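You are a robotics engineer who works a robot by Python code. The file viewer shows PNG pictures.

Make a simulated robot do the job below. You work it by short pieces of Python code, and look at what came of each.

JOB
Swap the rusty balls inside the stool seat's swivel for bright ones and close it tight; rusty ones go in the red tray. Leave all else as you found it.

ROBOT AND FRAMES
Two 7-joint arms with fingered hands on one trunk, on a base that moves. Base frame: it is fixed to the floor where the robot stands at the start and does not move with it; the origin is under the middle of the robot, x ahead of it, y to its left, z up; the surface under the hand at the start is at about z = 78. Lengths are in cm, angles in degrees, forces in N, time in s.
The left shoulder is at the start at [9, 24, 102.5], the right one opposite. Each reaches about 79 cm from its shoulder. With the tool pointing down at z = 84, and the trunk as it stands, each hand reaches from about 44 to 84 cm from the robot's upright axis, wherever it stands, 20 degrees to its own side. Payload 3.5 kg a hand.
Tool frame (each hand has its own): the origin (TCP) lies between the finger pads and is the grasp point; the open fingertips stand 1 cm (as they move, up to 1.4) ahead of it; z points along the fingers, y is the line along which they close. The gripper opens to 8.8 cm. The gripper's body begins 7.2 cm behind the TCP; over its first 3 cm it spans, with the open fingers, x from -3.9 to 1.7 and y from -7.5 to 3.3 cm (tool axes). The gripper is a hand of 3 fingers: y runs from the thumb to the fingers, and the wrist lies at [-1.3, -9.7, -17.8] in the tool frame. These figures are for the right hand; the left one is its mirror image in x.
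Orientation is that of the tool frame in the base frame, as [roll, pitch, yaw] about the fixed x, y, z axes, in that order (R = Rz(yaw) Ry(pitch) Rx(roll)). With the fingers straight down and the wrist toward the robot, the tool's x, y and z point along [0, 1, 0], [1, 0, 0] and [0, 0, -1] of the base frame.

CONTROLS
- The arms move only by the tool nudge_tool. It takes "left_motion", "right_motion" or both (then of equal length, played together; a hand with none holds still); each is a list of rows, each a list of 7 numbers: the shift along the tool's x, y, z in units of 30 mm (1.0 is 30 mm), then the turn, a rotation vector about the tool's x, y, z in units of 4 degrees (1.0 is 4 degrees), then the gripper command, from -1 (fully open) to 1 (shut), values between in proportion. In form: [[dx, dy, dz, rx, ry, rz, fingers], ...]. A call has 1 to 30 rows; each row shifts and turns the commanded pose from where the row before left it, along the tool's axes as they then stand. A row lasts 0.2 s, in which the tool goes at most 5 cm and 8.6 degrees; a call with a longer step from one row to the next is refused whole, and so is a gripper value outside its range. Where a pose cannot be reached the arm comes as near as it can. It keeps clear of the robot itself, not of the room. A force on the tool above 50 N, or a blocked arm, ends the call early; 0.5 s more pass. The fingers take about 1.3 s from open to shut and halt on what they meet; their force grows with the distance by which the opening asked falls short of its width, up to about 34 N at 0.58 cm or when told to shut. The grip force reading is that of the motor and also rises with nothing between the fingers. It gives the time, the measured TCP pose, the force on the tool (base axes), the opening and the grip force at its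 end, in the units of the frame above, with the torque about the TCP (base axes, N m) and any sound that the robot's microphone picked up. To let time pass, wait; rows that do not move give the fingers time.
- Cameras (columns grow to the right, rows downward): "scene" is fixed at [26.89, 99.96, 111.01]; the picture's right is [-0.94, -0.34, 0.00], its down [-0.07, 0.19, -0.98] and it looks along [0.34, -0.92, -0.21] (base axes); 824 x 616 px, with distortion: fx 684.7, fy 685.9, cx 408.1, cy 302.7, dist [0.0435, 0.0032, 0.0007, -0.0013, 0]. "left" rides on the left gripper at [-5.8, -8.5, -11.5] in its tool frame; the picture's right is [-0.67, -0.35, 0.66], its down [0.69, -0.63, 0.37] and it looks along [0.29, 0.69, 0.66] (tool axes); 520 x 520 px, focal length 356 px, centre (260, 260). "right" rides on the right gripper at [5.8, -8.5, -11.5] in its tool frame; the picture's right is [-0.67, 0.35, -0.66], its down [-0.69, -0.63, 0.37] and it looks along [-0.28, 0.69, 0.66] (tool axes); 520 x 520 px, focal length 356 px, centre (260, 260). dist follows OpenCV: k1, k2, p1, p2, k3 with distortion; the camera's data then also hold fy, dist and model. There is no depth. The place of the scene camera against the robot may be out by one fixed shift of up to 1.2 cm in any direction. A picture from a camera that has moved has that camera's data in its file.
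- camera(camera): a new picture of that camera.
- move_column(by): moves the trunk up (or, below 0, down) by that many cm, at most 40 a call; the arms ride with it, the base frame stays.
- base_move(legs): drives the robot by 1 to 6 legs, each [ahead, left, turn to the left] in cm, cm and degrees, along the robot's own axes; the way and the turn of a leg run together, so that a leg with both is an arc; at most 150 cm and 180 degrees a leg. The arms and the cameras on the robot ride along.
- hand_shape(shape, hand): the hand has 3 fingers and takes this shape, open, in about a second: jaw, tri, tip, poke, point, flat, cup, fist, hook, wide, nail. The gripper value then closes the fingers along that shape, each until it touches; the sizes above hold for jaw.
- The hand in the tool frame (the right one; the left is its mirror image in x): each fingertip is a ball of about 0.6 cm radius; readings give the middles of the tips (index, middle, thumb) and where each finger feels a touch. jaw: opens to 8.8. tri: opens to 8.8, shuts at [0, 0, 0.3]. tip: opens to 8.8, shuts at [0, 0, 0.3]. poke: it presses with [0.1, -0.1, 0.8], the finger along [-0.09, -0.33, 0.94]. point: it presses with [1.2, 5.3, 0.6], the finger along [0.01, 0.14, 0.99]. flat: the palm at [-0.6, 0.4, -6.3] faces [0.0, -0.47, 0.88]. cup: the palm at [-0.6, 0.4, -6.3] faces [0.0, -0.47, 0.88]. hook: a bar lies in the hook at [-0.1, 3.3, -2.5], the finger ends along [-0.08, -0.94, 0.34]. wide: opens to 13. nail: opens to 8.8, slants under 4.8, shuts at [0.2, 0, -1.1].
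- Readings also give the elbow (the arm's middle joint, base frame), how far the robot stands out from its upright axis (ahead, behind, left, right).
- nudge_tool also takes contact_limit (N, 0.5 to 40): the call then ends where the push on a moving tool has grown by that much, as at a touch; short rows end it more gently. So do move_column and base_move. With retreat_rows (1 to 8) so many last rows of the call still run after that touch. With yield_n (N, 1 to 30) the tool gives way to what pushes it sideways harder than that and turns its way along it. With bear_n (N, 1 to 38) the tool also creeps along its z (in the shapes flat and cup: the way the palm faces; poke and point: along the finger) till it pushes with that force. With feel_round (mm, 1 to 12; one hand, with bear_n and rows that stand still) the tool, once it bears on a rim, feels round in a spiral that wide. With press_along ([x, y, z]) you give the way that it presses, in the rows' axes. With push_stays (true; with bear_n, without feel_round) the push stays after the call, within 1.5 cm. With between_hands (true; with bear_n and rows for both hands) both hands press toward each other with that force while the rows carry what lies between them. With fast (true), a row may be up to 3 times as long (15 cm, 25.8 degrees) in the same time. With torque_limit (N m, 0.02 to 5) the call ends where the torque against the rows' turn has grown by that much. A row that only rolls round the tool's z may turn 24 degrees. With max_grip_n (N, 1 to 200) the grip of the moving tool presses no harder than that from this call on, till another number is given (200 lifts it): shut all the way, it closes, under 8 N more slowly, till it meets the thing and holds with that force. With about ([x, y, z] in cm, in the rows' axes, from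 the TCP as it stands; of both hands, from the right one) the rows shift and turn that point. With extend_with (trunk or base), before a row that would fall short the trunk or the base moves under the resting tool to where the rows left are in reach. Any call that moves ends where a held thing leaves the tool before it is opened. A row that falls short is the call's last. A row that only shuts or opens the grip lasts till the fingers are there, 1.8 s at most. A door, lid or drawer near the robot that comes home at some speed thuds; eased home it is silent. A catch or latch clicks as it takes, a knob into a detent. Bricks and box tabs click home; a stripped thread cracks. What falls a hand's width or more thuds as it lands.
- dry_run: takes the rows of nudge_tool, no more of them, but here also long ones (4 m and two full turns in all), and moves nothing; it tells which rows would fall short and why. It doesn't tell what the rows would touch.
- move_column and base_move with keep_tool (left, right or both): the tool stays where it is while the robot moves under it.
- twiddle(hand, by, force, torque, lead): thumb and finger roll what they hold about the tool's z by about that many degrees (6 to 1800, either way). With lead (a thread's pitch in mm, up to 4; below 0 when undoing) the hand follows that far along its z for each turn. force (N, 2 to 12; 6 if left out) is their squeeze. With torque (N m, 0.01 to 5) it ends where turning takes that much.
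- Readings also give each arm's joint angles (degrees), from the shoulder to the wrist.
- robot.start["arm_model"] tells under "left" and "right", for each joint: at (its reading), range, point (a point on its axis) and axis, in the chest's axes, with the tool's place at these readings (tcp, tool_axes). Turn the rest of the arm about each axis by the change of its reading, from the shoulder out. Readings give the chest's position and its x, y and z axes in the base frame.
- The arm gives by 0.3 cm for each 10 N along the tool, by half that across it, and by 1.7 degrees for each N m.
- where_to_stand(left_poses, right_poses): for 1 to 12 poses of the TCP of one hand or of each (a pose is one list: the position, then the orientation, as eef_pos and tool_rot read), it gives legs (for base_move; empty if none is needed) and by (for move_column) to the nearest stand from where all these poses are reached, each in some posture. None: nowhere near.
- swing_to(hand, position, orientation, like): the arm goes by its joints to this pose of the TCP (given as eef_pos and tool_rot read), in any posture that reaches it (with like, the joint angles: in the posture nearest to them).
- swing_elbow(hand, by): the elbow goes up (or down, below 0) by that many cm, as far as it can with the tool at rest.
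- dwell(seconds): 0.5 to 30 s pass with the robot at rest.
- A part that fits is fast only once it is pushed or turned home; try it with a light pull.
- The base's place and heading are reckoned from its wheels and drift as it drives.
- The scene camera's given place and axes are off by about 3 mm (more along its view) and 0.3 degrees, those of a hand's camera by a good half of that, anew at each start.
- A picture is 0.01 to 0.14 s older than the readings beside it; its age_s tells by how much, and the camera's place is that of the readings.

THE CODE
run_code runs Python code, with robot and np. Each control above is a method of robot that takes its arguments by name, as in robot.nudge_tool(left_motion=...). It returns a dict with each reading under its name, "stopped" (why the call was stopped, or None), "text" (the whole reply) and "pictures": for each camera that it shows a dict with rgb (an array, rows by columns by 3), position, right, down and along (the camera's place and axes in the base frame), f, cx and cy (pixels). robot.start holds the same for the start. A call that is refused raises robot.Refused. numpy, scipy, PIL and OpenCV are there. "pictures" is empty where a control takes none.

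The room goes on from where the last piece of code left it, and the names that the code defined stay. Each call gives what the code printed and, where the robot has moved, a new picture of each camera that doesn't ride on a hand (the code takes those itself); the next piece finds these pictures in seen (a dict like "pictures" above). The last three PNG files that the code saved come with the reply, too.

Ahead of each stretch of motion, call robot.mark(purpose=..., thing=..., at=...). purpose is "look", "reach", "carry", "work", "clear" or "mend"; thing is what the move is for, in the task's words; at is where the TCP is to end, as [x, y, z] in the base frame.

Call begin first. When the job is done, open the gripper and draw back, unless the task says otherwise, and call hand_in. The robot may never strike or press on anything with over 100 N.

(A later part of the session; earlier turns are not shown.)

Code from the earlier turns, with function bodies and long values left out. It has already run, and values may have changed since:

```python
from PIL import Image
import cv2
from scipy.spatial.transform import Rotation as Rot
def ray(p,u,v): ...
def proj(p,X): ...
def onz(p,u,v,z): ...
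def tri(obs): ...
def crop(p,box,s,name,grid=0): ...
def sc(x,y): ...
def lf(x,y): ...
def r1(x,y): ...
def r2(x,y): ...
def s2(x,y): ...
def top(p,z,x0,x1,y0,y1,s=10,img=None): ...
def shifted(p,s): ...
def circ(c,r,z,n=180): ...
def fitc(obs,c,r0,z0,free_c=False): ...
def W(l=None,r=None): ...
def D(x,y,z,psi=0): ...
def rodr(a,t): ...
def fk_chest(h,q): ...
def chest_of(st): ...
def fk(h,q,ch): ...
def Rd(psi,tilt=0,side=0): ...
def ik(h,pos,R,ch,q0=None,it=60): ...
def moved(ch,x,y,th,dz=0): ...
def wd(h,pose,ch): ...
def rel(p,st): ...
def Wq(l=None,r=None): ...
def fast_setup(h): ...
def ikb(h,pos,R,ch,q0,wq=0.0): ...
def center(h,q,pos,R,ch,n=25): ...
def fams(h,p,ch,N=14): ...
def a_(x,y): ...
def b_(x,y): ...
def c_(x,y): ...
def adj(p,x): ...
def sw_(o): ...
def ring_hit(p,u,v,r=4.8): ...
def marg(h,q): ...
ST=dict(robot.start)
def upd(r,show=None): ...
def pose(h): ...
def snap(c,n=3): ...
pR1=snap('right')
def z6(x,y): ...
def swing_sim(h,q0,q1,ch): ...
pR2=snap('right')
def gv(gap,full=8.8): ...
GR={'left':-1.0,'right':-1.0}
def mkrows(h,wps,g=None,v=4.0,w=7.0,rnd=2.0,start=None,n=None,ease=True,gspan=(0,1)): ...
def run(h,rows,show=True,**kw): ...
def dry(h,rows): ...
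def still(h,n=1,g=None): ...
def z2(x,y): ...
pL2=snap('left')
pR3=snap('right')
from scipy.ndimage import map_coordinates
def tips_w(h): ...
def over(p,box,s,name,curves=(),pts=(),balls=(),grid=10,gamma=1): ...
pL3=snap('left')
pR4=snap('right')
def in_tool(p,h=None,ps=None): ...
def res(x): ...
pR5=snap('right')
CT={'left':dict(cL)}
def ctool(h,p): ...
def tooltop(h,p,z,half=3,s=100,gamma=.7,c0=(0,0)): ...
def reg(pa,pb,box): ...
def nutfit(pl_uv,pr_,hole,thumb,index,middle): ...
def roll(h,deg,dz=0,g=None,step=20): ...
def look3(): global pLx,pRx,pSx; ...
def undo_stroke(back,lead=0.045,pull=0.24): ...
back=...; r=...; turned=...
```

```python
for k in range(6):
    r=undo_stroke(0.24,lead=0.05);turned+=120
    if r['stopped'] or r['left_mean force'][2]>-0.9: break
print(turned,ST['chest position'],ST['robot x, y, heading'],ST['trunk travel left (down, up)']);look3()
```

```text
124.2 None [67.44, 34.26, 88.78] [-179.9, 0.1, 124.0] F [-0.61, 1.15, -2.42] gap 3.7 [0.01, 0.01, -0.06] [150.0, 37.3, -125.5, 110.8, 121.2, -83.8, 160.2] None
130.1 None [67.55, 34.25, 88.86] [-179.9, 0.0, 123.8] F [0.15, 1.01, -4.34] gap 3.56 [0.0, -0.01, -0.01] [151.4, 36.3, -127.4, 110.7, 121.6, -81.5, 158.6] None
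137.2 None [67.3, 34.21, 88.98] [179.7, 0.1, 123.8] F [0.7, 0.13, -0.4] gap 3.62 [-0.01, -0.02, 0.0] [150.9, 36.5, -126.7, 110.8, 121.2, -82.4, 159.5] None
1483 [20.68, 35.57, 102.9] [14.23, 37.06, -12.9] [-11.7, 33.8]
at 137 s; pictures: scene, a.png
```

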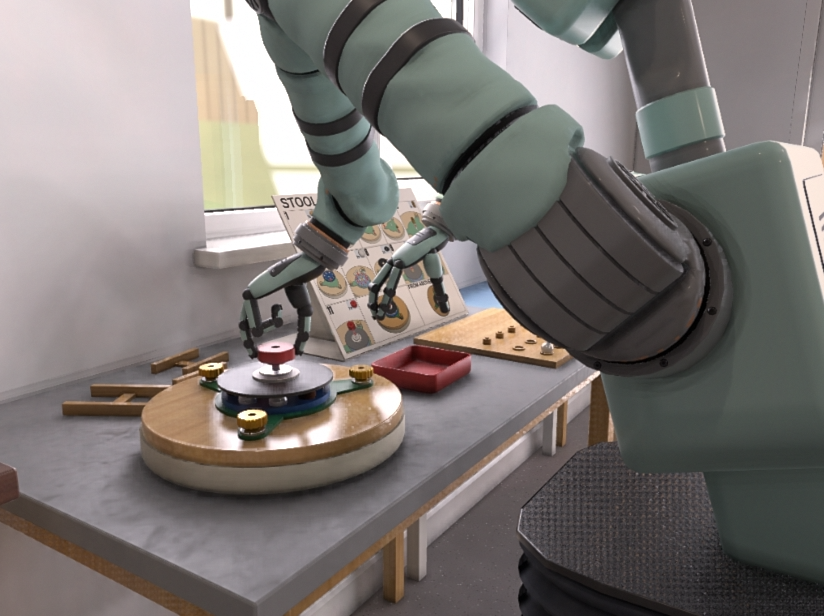

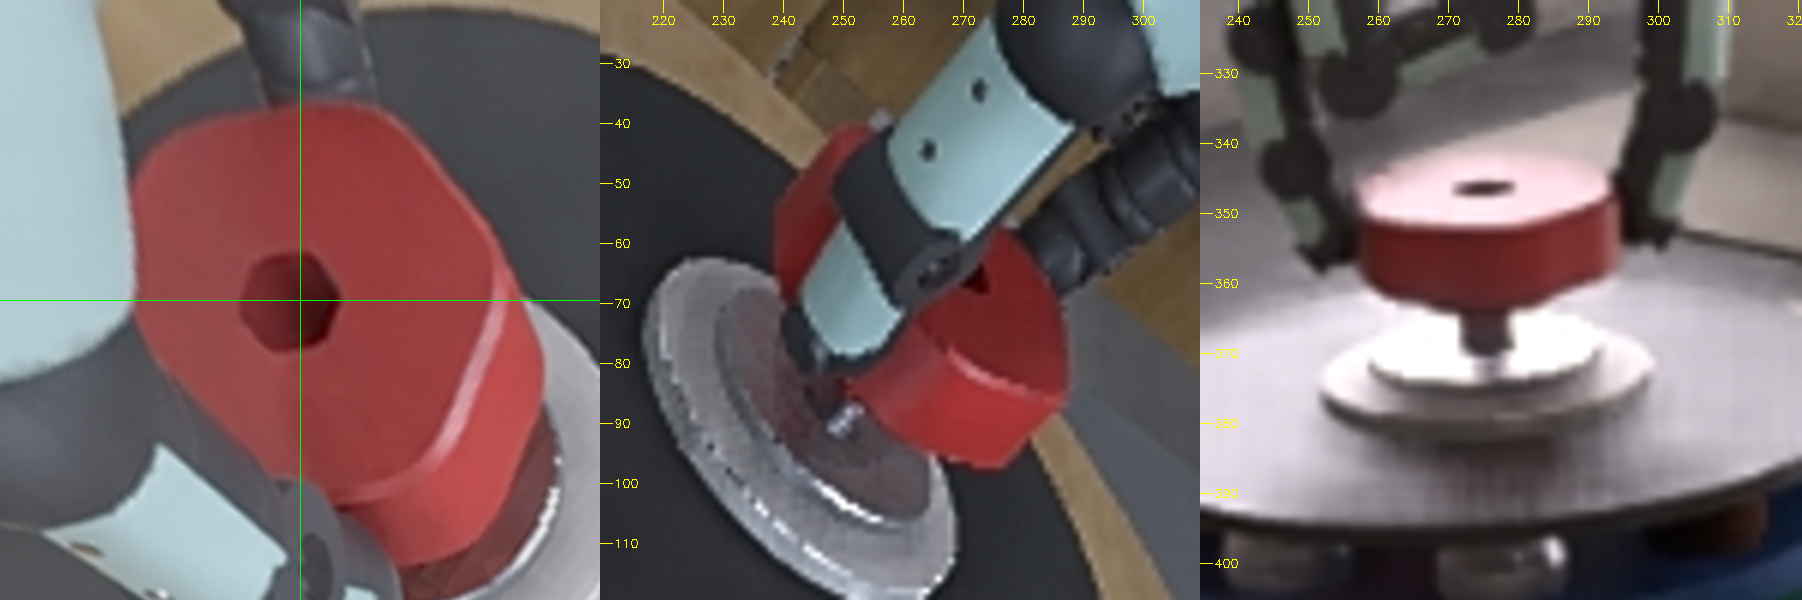

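```python
pL_nutoff=pLx;pose_nutoff=pose('left');pS_nutoff=pSx
robot.mark(purpose='carry',thing="the swivel's red nut",at=[73.3,44.6,84.7])
r=run('left',[[0,0,-0.3/3,0,0,0,1.0],[0,0,-0.5/3,0,0,0,1.0],[0,0,-0.6/3,0,0,0,1.0]],contact_limit=4)
pLa=snap('left');pRa=snap('right');pSa=snap('scene')
Image.fromarray(np.hstack([crop(pLa,(200,240,400,440),3,None,10),crop(pRa,(210,10,320,120),6,None,10)[:600],crop(pSa,(235,310,321,396),7,None,10)[:600]])).save('a.png')
p,Rr=pose('left')
rows=mkrows('left',[(p+[0,0,1.0],Rd(30)),([72.5,43.2,90.0],Rd(-28)),([73.3,44.6,88],Rd(-35)),([73.3,44.6,85.6],Rd(-35))],v=3.5,w=8,rnd=1.0)
dry('left',rows)
```

```text
t 138.3 stopped: None
  left [67.46, 34.37, 90.48] [179.8, 0.1, 123.8] F [0.3, 0.0, -0.3] T [-0.02, -0.02, -0.03] gap 3.63 grip 8.0 
     tips [[-0.07, 2.48, 0.33], [0.69, -0.21, -4.94], [0.02, -2.55, 0.3]] q [152.3, 37.6, -126.3, 110.4, 123.2, -83.5, 157.8] elb [52.53, 52.4, 125.96]
  > left_touch: [[0.03, 2.07, 0.27], -, [0.0, -2.2, 0.32]]
  > left joints allow a turn about the tool's z of: [180.0, -40.0]
DRY 12 every row is in reach
left fingertips at the last pose, as now bent (base frame): [[75.1, 43.2, 85.2], [73.4, 45.3, 90.4], [71.0, 46.0, 85.2]]
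at 138 s; pictures: scene, a.png
```

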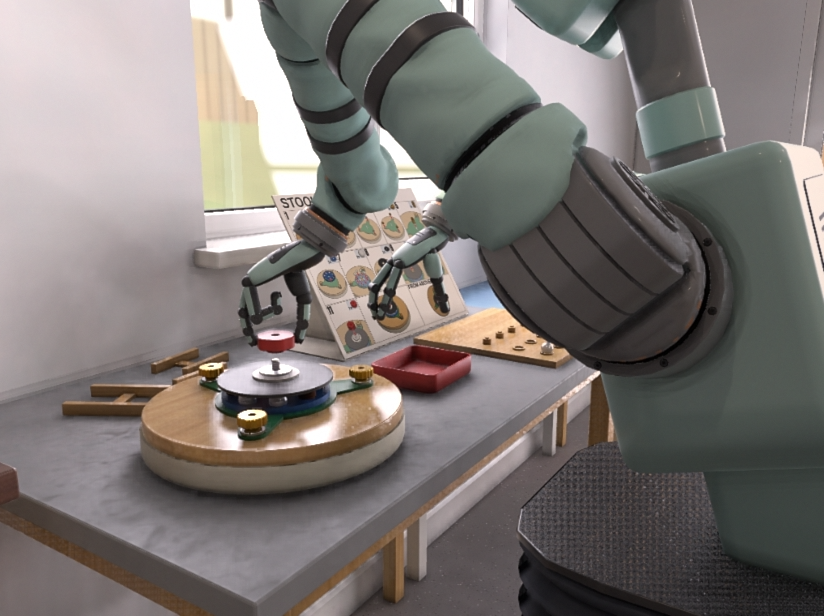

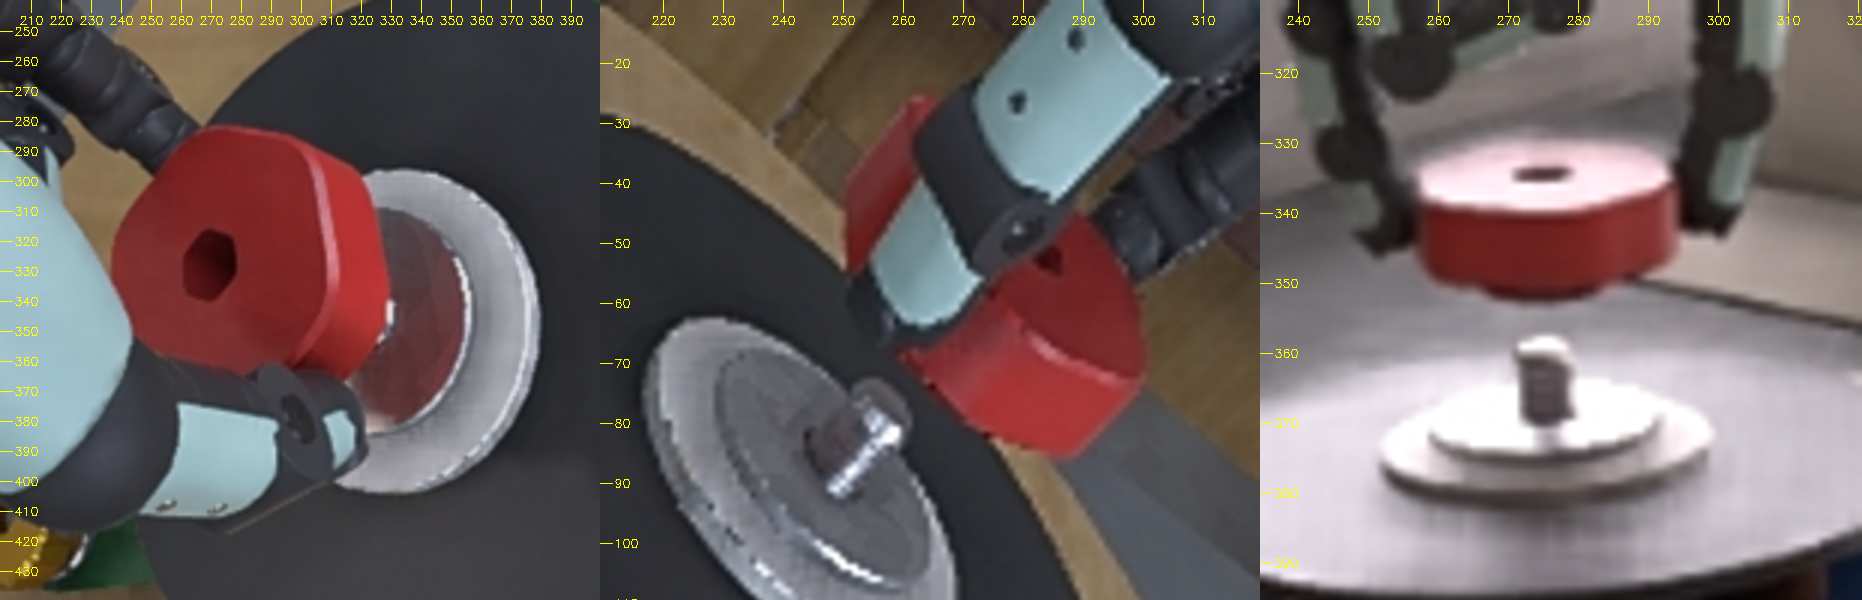

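```python
r=run('left',rows)
r=run('left',[[0,0,0.25/3,0,0,0,1.0]]*7,contact_limit=2.0)
pLb=snap('left');pRb=snap('right');pSb=snap('scene')
crop(pLb,(0,0,520,520),2,'a.png',50);crop(pSb,(130,320,410,460),5,'b.png',10);crop(pRb,(140,0,340,200),6,'c.png',10)
```

```text
t 141.0 stopped: None
  left [73.21, 44.55, 85.47] [179.9, 0.5, 55.2] F [0.4, 0.5, -0.2] T [-0.03, 0.01, 0.04] gap 3.64 grip 8.1 
     tips [[-0.07, 2.48, 0.33], [0.69, -0.21, -4.94], [0.07, -2.59, 0.25]] q [127.1, 80.2, -117.5, 119.4, 80.3, -42.3, 67.4] elb [53.19, 74.22, 115.32]
  > left_touch: [[-0.02, 2.02, 0.33], -, [-0.02, -2.23, 0.18]]
  > left joints allow a turn about the tool's z of: [10.0, -120.0]
t 142.6 stopped: stopped in row 5 (left hand): the force on the tool changed by as much as was asked; the commanded pose now lies on the row's line, as far along as the tool got
  left [73.19, 44.51, 84.62] [179.9, 0.5, 55.3] F [-0.6, -0.4, -0.4] T [0.02, 0.02, 0.04] gap 3.69 grip 7.6 
     tips [[-0.07, 2.48, 0.33], [0.69, -0.21, -4.94], [-0.11, -2.68, 0.15]] q [127.6, 79.5, -119.6, 119.4, 78.0, -40.7, 68.9] elb [53.5, 74.22, 115.78]
  > left_touch: [[0.02, 2.02, 0.26], -, [-0.14, -2.19, 0.2]]
  > left joints allow a turn about the tool's z of: [10.0, -120.0]
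  > stopped in row 5 (left hand): the force on the tool changed by as much as was asked; the commanded pose now lies on the row's line, as far along as the tool got
at 143 s; pictures: scene, a.png, b.png, c.png
```

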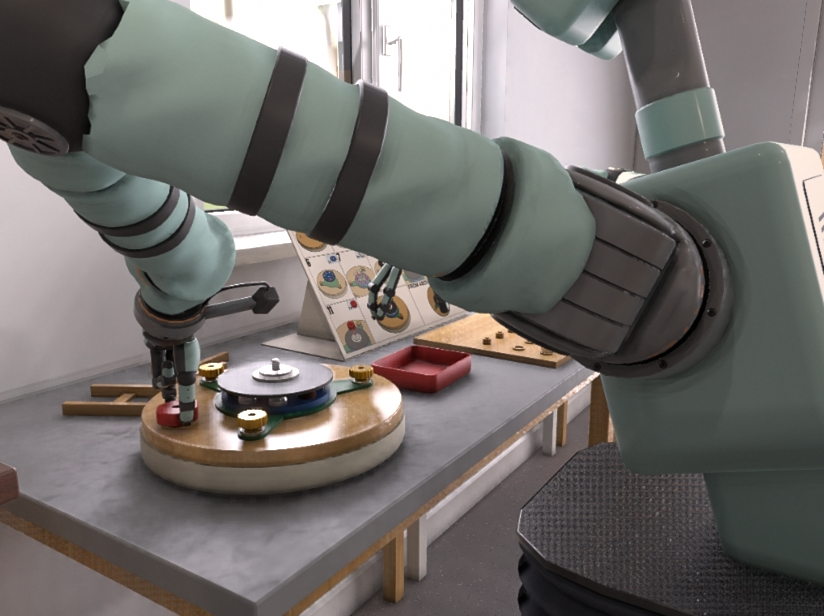

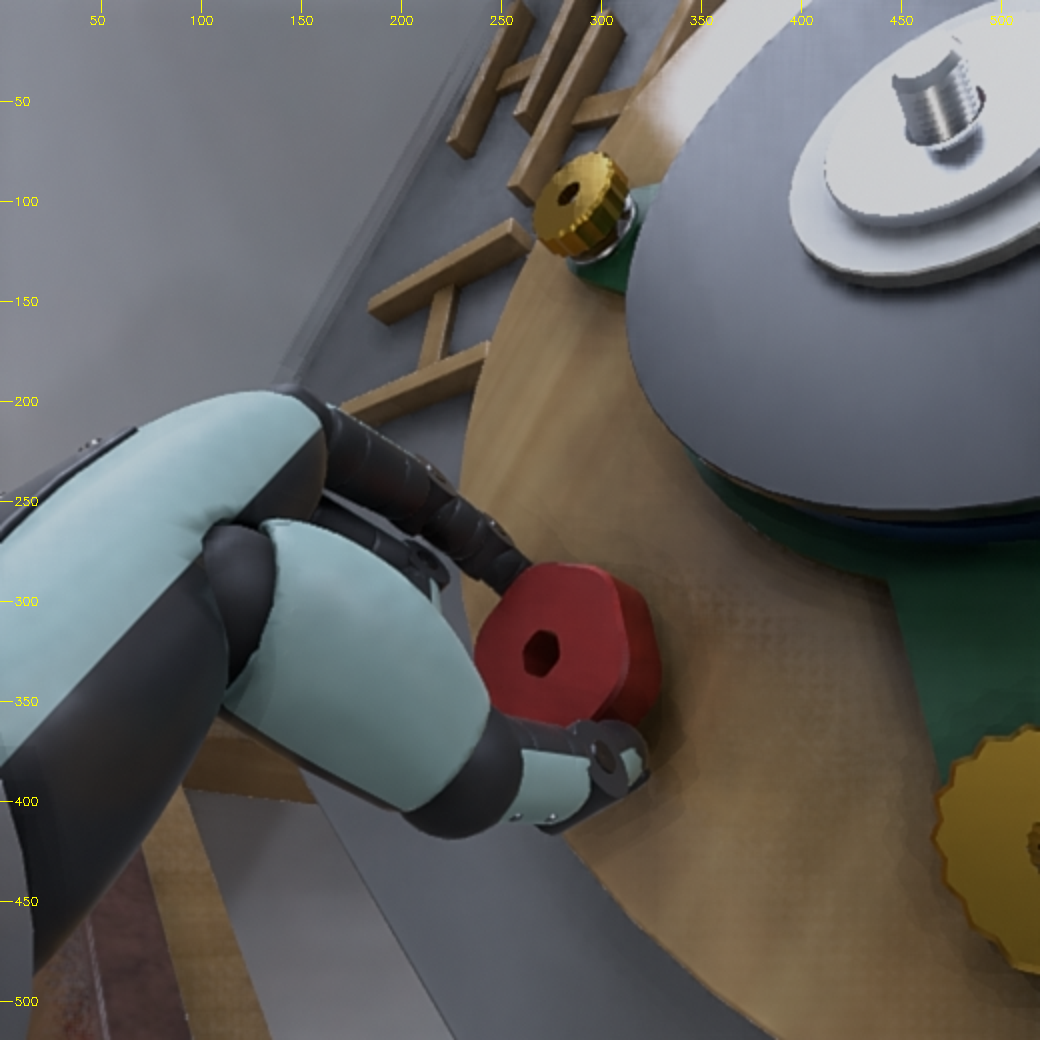

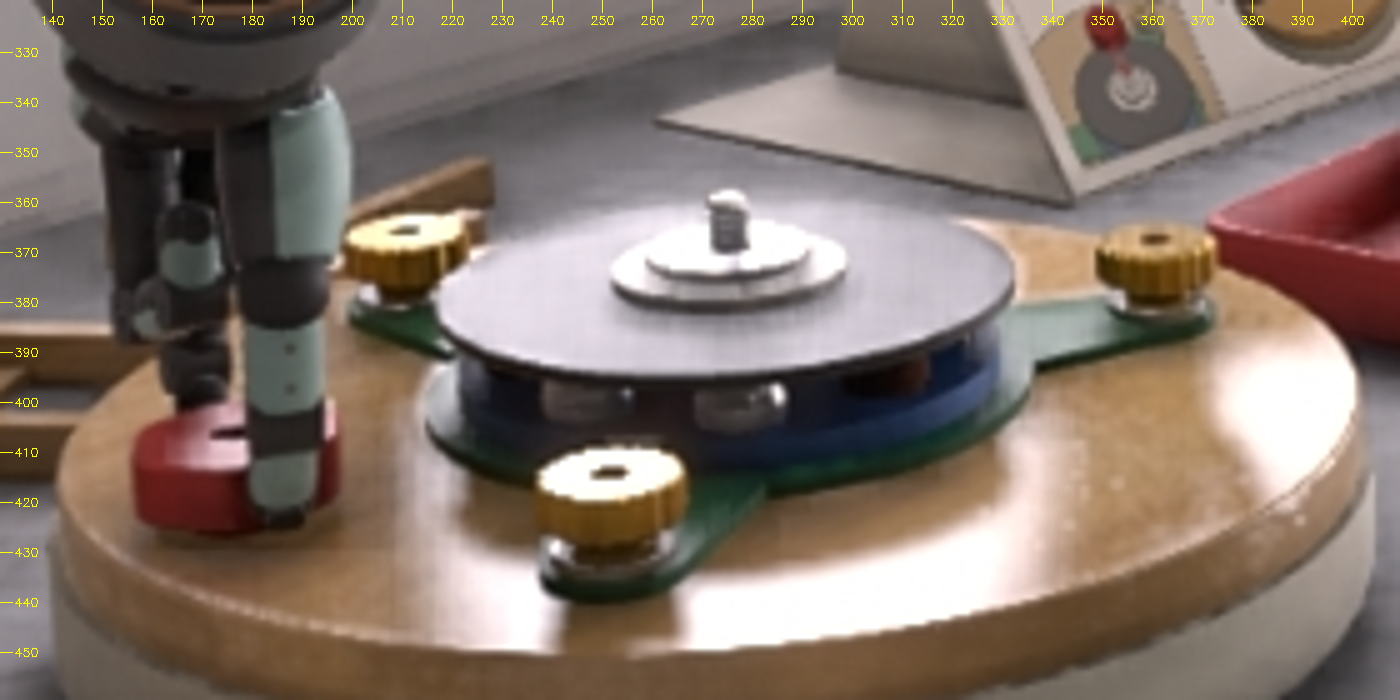

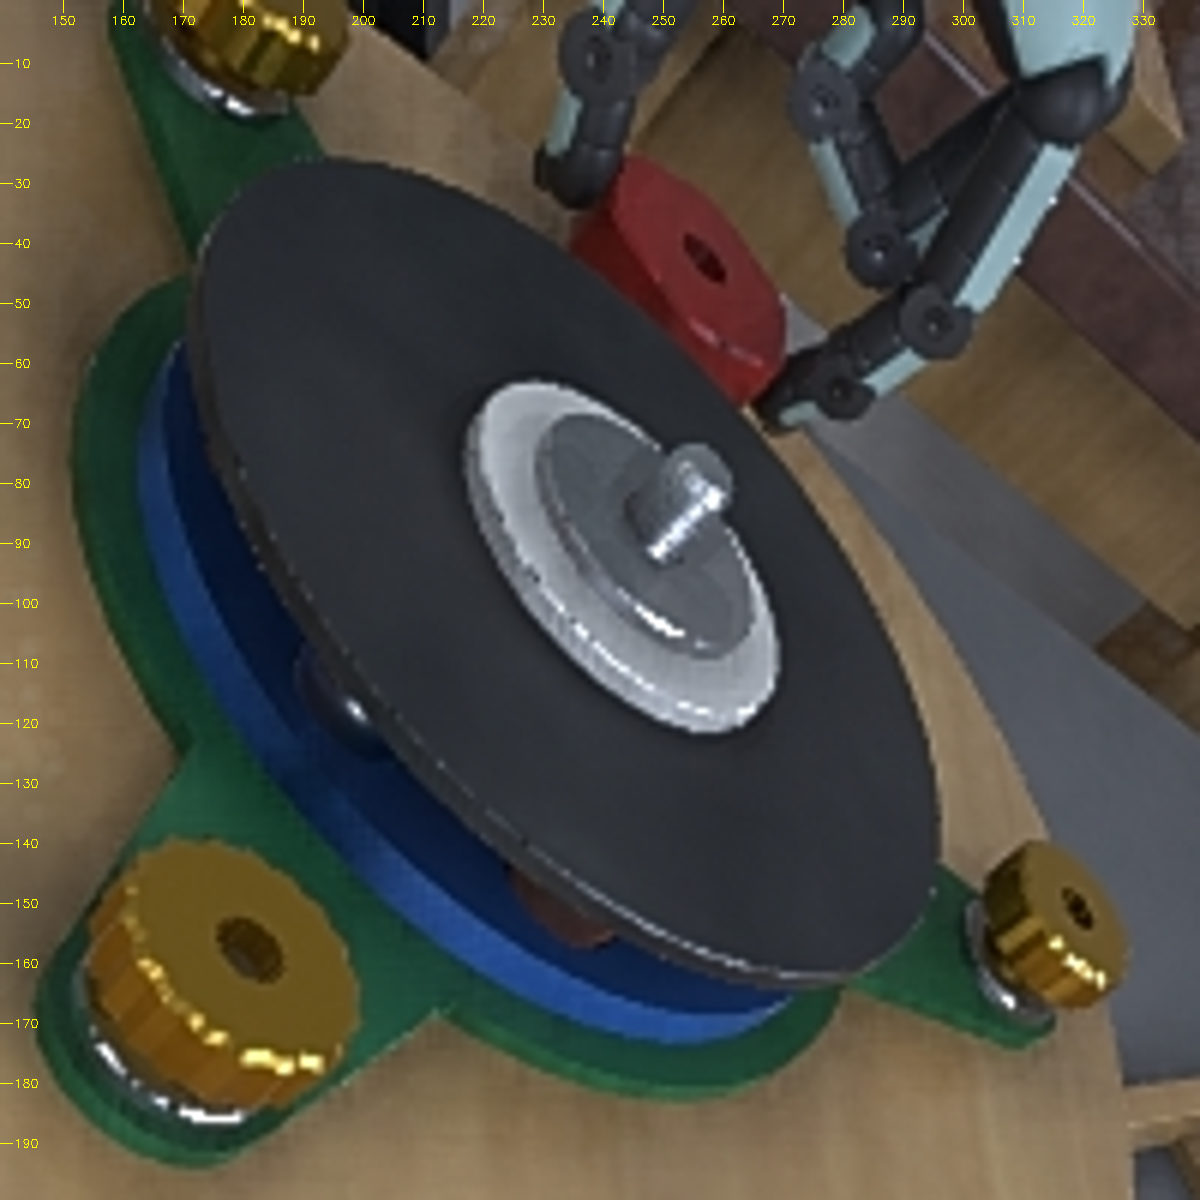

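```python
pose_nutdown=pose('left');pL_nutdown=pLb
robot.mark(purpose='clear',thing="the swivel's red nut",at=[73.2,44.5,88])
r=run('left',still('left',1,gv(5.6)),show=False)
pL_nutrel=snap('left')
robot.mark(purpose='reach',thing="the swivel's top plate with its washers",at=[67.4,34.35,90])
p,Rr=pose('left')
rows=mkrows('left',[(p+[0,0,4.5],Rd(-37)),([67.4,34.35,90.0],Rd(-50))],g=-1,v=3.0,w=8,rnd=1.2,gspan=(.3,1))
r=run('left',rows)
r=upd(robot.hand_shape(shape='wide',hand='left'),'left');GR['left']=-1.0
pLc=snap('left');pRc=snap('right');pSc=snap('scene');pose_c=pose('left')
tl=tips_w('left')
over(pLc,(0,0,520,520),2,'a.png',balls=[(t,.58) for t in tl],grid=50,gamma=.7);crop(pSc,(130,280,410,460),5,'b.png',10);over(pRc,(140,0,400,200),5,'c.png',balls=[(t,.58) for t in tl],gamma=.7)
```

```text
t 145.7 stopped: None
  left [67.27, 34.4, 89.99] [-179.9, -0.1, 39.8] F [-0.1, 0.2, 0.3] T [-0.02, 0.03, 0.0] gap 8.21 grip 0.1 
     tips [[0.01, 4.94, 0.13], [0.72, -0.35, -4.03], [0.01, -5.11, 0.14]] q [135.0, 68.1, -113.4, 121.6, 90.0, -42.9, 63.5] elb [55.25, 68.51, 118.94]
  > left joints allow a turn about the tool's z of: [100.0, -120.0]
t 146.6 stopped: None
  left [67.27, 34.36, 90.02] [-179.9, -0.1, 39.9] F [-0.3, 0.4, 0.4] T [0.01, 0.01, -0.01] gap 12.76 grip 0.1 
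     tips [[-0.51, 6.88, -1.09], [1.03, 6.76, -0.91], [0.18, -6.99, -1.31]] q [135.1, 68.1, -113.4, 121.5, 90.1, -42.9, 63.5] elb [55.16, 68.4, 119.09]
at 147 s; pictures: scene, a.png, b.png, c.png
```

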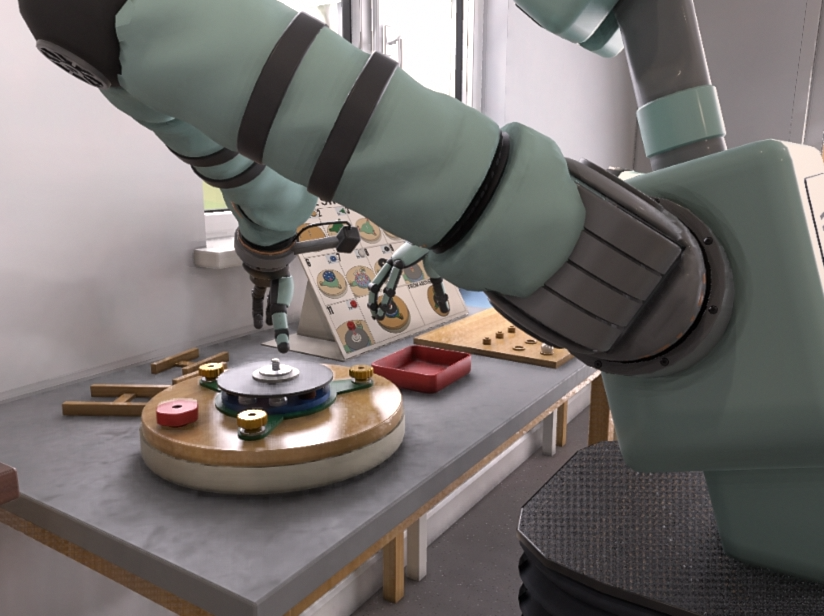

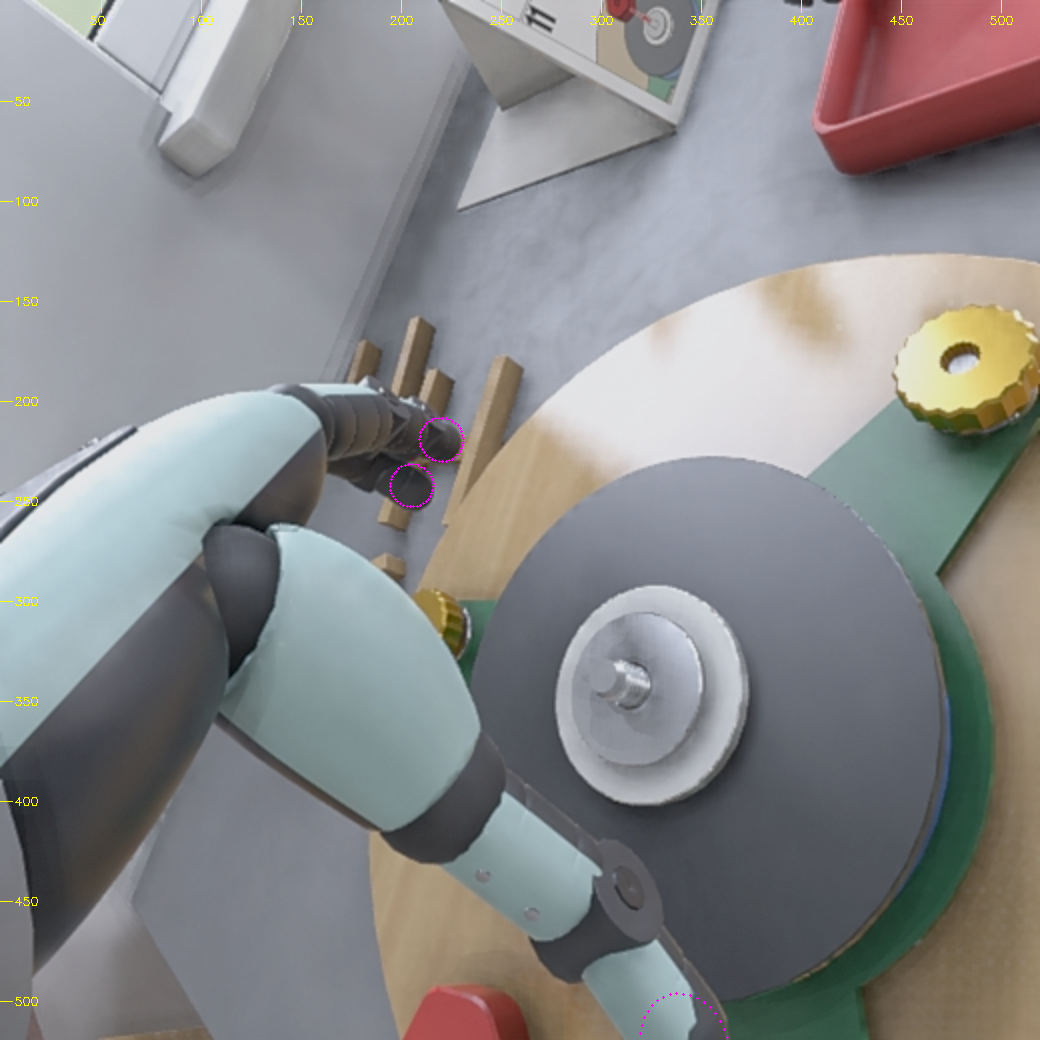

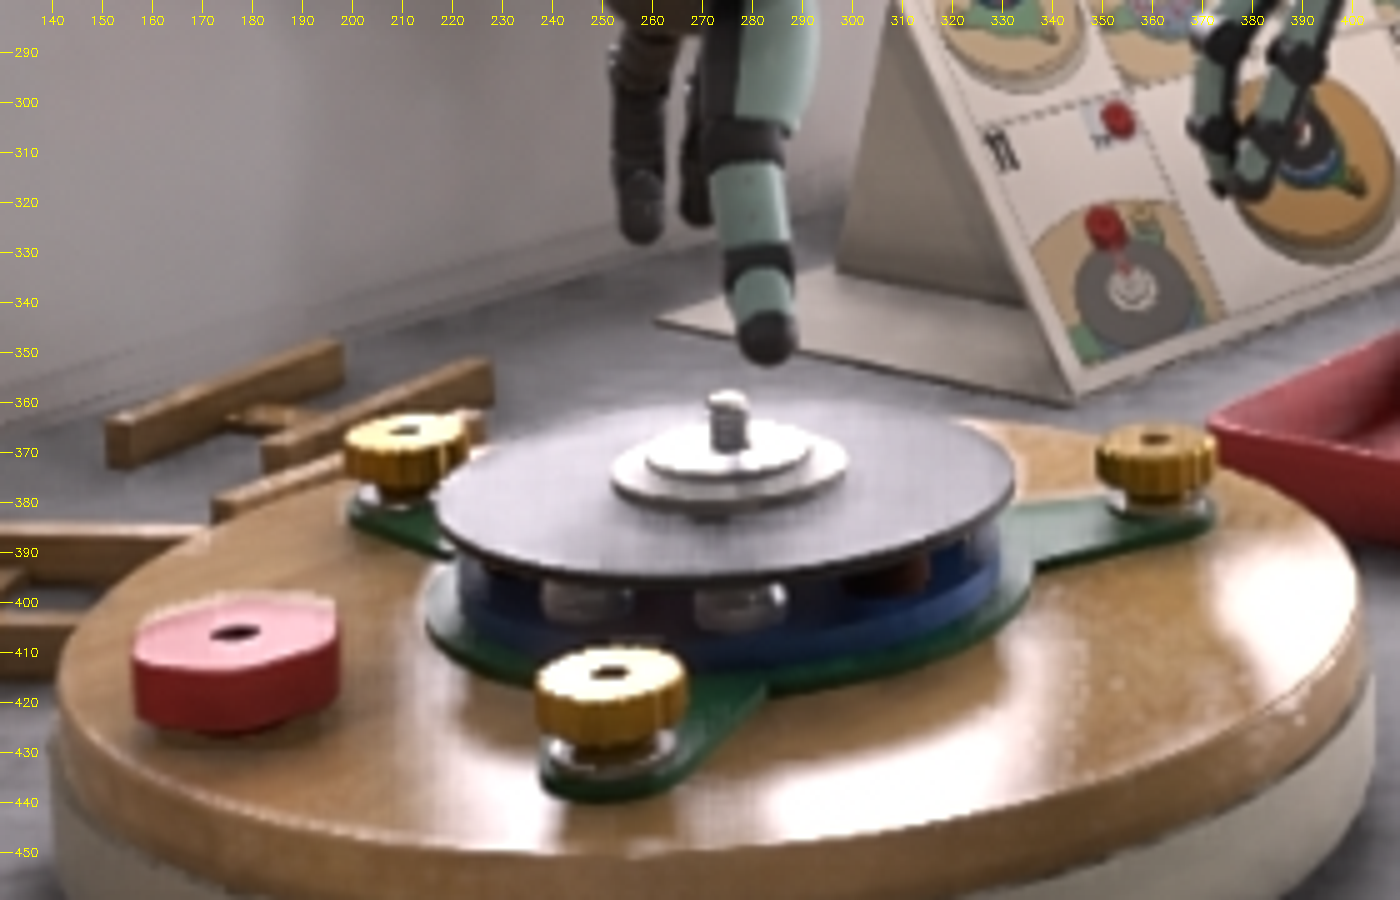

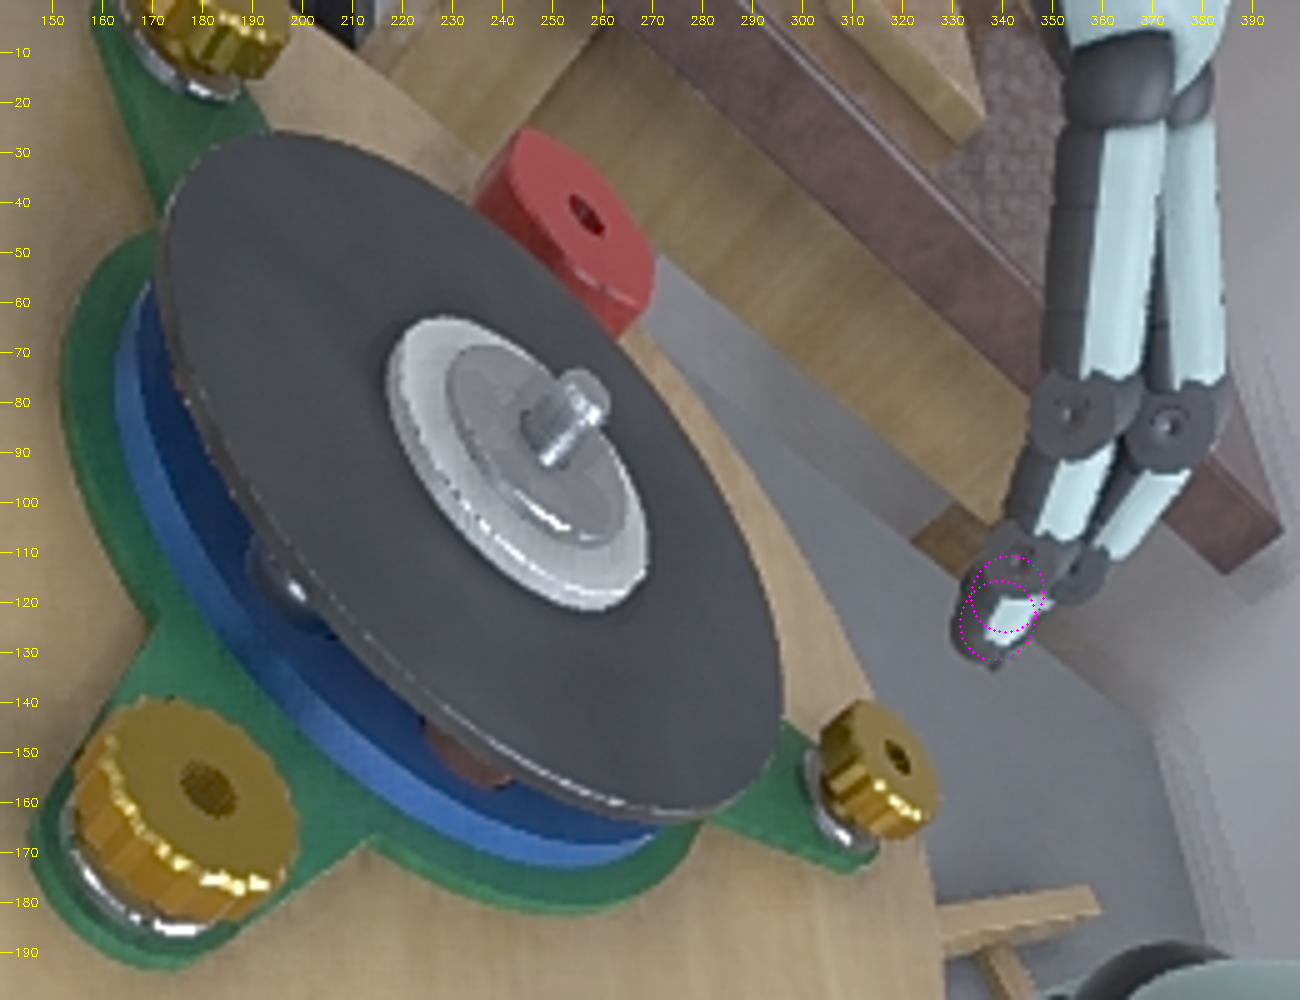

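```python
r=robot.camera(camera='left');print([k for k in r.keys()]);print(r['text'][:900])
def edge_pts(p,c,r_,z,angs,half=4,sign=0):
    """strongest colour edge along the picture normal of a projected circle"""
    img=p['rgb'].astype(float);img=255*(img/255)**.6;out=[]
    for a in np.radians(angs):
        X=np.array([c[0]+r_*np.cos(a),c[1]+r_*np.sin(a),z]);T_=np.array([-np.sin(a),np.cos(a),0])
        u=proj(p,X)[0];t=proj(p,X+.05*T_)[0]-u;t/=np.linalg.norm(t);n=np.array([t[1],-t[0]])
        if n@(u-proj(p,[c[0],c[1],z])[0])<0:n=-n
        if not(5<u[0]<img.shape[1]-5 and 5<u[1]<img.shape[0]-5):continue
        s=np.arange(-half,half+.01,.2)
        prof=np.mean([np.stack([map_coordinates(img[:,:,k],[u[1]+s*n[1]+o*t[1],u[0]+s*n[0]+o*t[0]],order=3,prefilter=False) for k in range(3)],1) for o in(-1,0,1)],0)
        g=np.linalg.norm(np.gradient(prof,axis=0),axis=1);i=np.argmax(g)
        if 0<i<len(s)-1:
            d=(g[i-1]-g[i+1])/(2*(g[i-1]-2*g[i]+g[i+1]));out.append((u+(s[i]+d*.2)*n,g[i],np.degrees(a)))
    return out
Cc=np.array([67.38,34.38])
def toolcam_world(h,p,ps):
    t,Rr=ps;q=dict(CT[h]);q['rgb']=p['rgb'];q['position']=t+Rr@CT[h]['position']
    for k in('right','down','along'): q[k]=Rr@CT[h][k]
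    return q
wc=toolcam_world('left',pLc,pose_c)
over(wc,(220,210,500,510),4,'a.png',curves=[circ(Cc,6.55,85.85),circ(Cc,2.75,86.25),circ(Cc,1.85,86.5)],gamma=.7)
over(pR2,(160,10,310,175),7,'b.png',curves=[circ(Cc,6.55,85.85),circ(Cc,6.55,85.55)],gamma=.6)
over(pR1,(0,165,160,315),7,'c.png',curves=[circ(Cc,6.55,85.85)],gamma=.6)
```

```text
['stopped', 'text', 'taken', 'pictures']
taken
at 147 s; pictures: a.png, b.png, c.png
```

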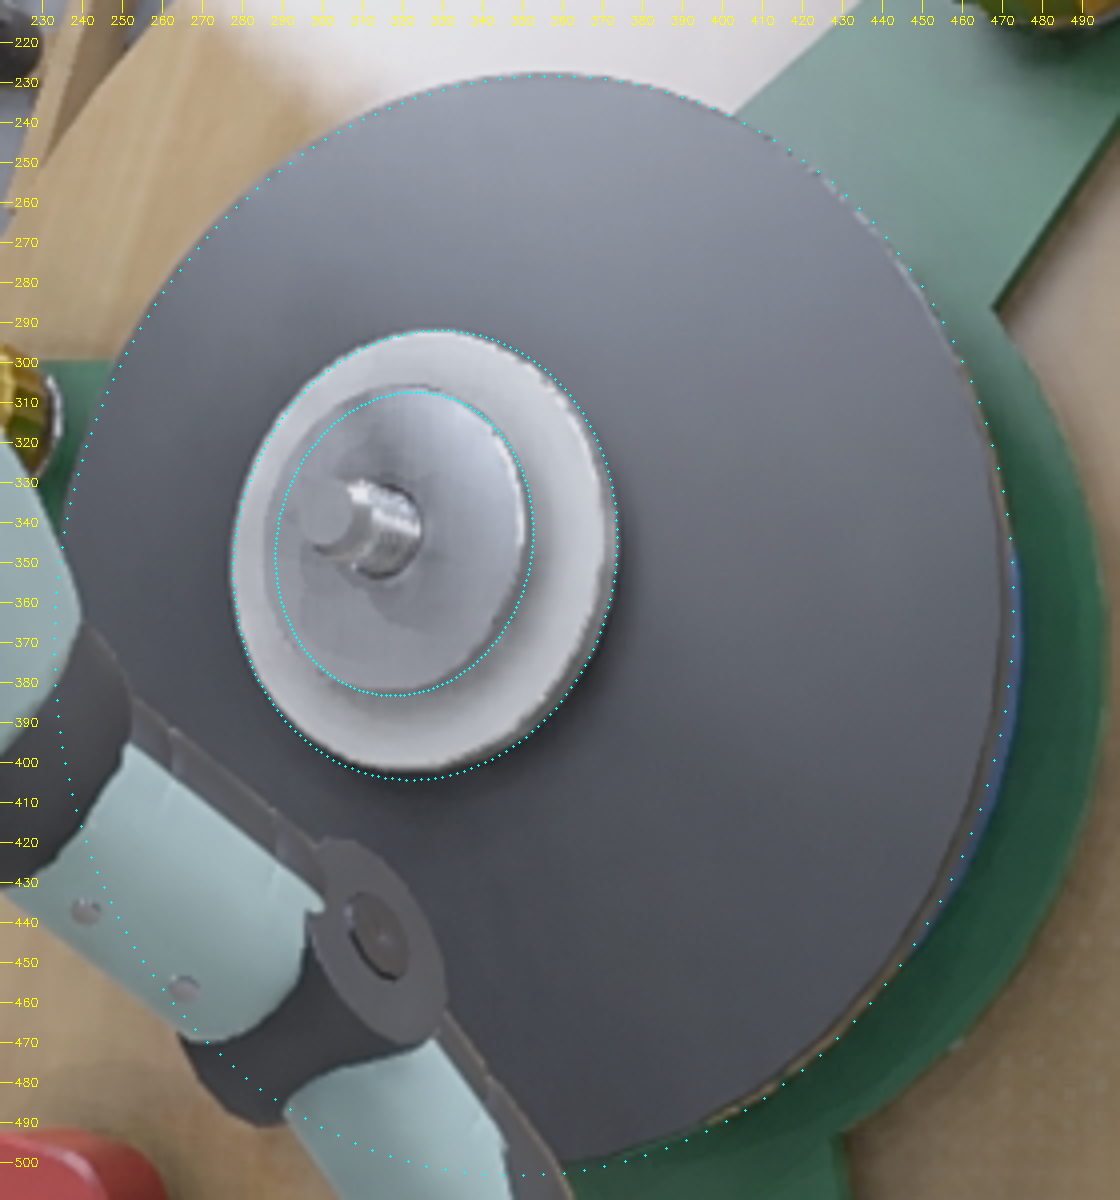

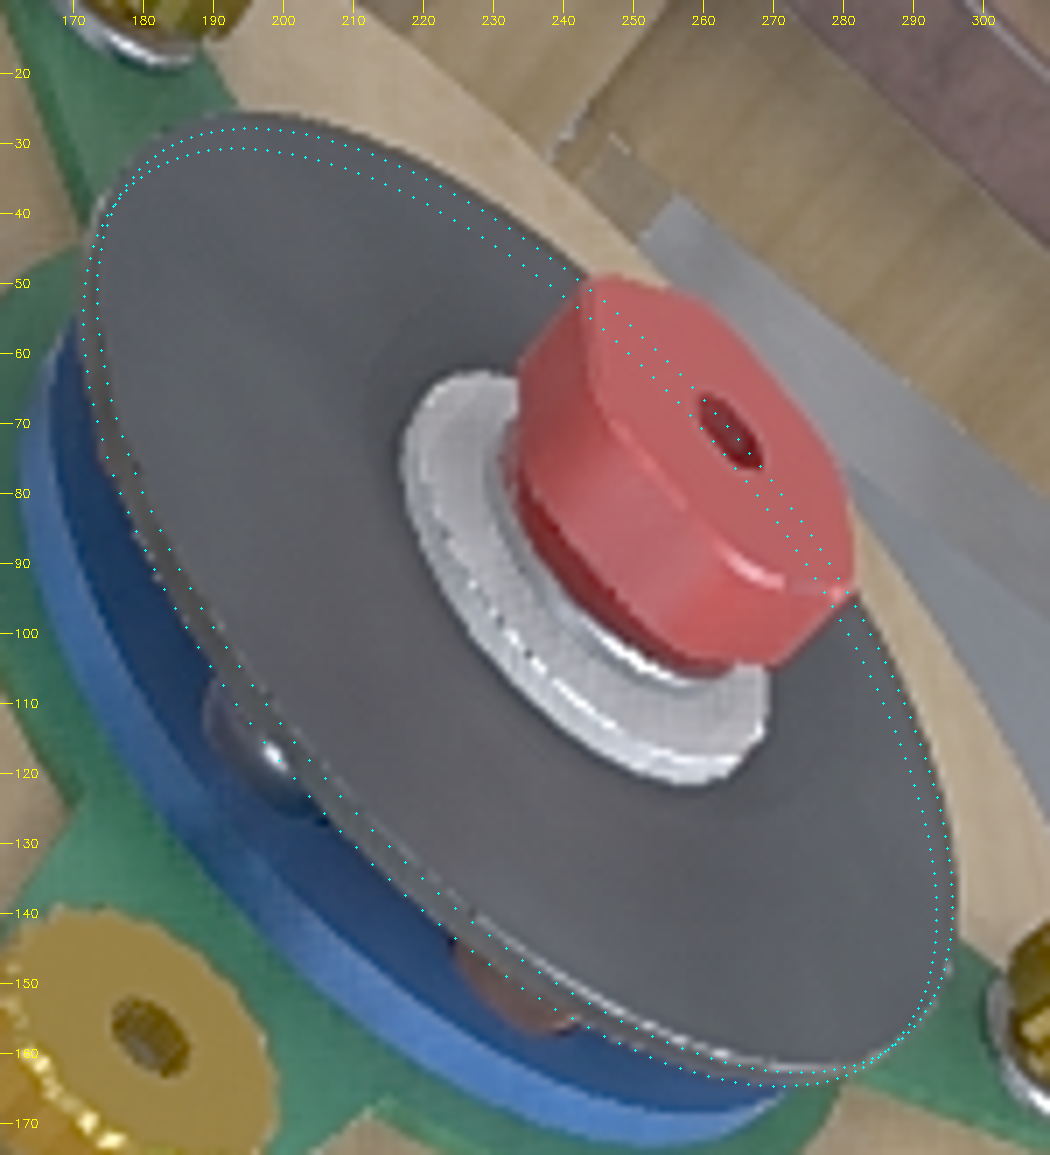

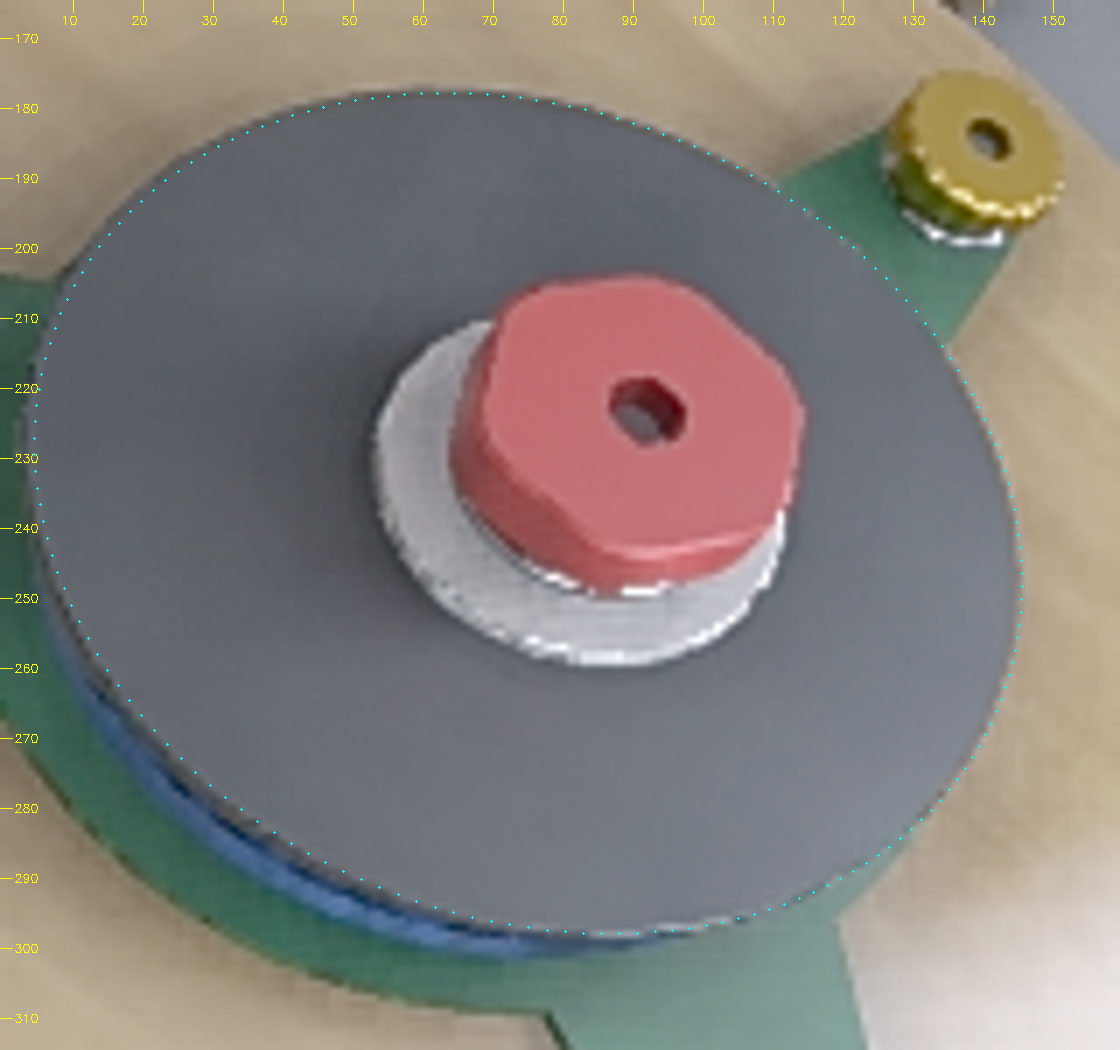

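```python
CT['right']=in_tool(pR2,ps=(np.array([58.0,14.0,90.0]),Rot.from_euler('xyz',[179.8,0,135],degrees=True).as_matrix()))
CT['right']['position']=np.array([5.8,-8.5,-11.5]);CT['left']['position']=np.array([-5.8,-8.5,-11.5])
CT0={h:dict(CT[h]) for h in CT}
def E(pos,rot): return np.array(pos,float),Rot.from_euler('xyz',rot,degrees=True).as_matrix()
def pose_from_pic(h,p):
    A=np.stack([CT0[h][k] for k in('right','down','along')],1);B=np.stack([p[k] for k in('right','down','along')],1)
    Rr=Rot.from_matrix(B@A.T).as_matrix();return p['position']-Rr@CT0[h]['position'],Rr
def avgpose(*ps): return np.mean([p[0] for p in ps],0),Rot.from_matrix([p[1] for p in ps]).mean().as_matrix()
V={'R1':('right',pR1,avgpose(E([53.87,28.04,108.72],[-180,-.1,77.2]),pose_from_pic('right',pR1))),
'R2':('right',pR2,avgpose(E([58.01,14.06,90],[179.8,0,135]),pose_from_pic('right',pR2),pose_from_pic('right',pR3),pose_from_pic('right',pR4),pose_from_pic('right',pR5),pose_from_pic('right',pRc))),
'L2':('left',pL2,avgpose(E([67.34,34.57,93.51],[-179.8,.1,55.1]),pose_from_pic('left',pL2),E([67.4,34.5,93.5],[180,0,55]))),
'L3':('left',pL3,avgpose(E([67.56,34.3,88.11],[-179.8,.1,55.1]),pose_from_pic('left',pL3),E([67.43,34.37,88.09],[180,0,55]))),
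'La':('left',pLa,avgpose(E([67.46,34.37,90.48],[179.8,.1,123.8]),pose_from_pic('left',pLa))),
'Lb':('left',pLb,avgpose(pose_nutdown,pose_from_pic('left',pLb))),
'Lc':('left',pLc,avgpose(pose_c,pose_from_pic('left',pLc),E([67.27,34.4,89.99],[-179.9,-.1,39.8])))}
def sil_pts(p,c,r_,zt,th,skip=(),step=4,half=4):
    out=[]
    for a in range(0,360,step):
        X=np.array([c[0]+r_*np.cos(np.radians(a)),c[1]+r_*np.sin(np.radians(a))])
        near=(p['position'][:2]-X)@(X-c[:2])>0
        out+=[(u,g,a,near) for u,g,_ in edge_pts(p,c,r_,zt-(th if near else 0),[a],half)]
    return out
EP={};ims=[]
for k,(h,p,ps_) in V.items():
    w_=toolcam_world(h,p,ps_);EP[k]=[e for e in sil_pts(w_,Cc,6.54,85.85,.28,half=5) if e[1]>1.2]
    a=(255*(p['rgb']/255.)**.7).astype(np.uint8).copy()
    for u,g,an,near in EP[k]:
        cv2.circle(a,tuple(int(x) for x in u.round()),1,(255,0,0) if near else (0,255,0),-1)
        if an%20==0: cv2.putText(a,str(an),tuple(int(x) for x in u.round()),0,.3,(255,255,0),1)
    ims.append(a)
ims.append(np.zeros_like(ims[0]))
Image.fromarray(np.vstack([np.hstack(ims[:4]),np.hstack(ims[4:])])).save('a.png')
```

```text
at 147 s; pictures: none, as the robot has not moved
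```

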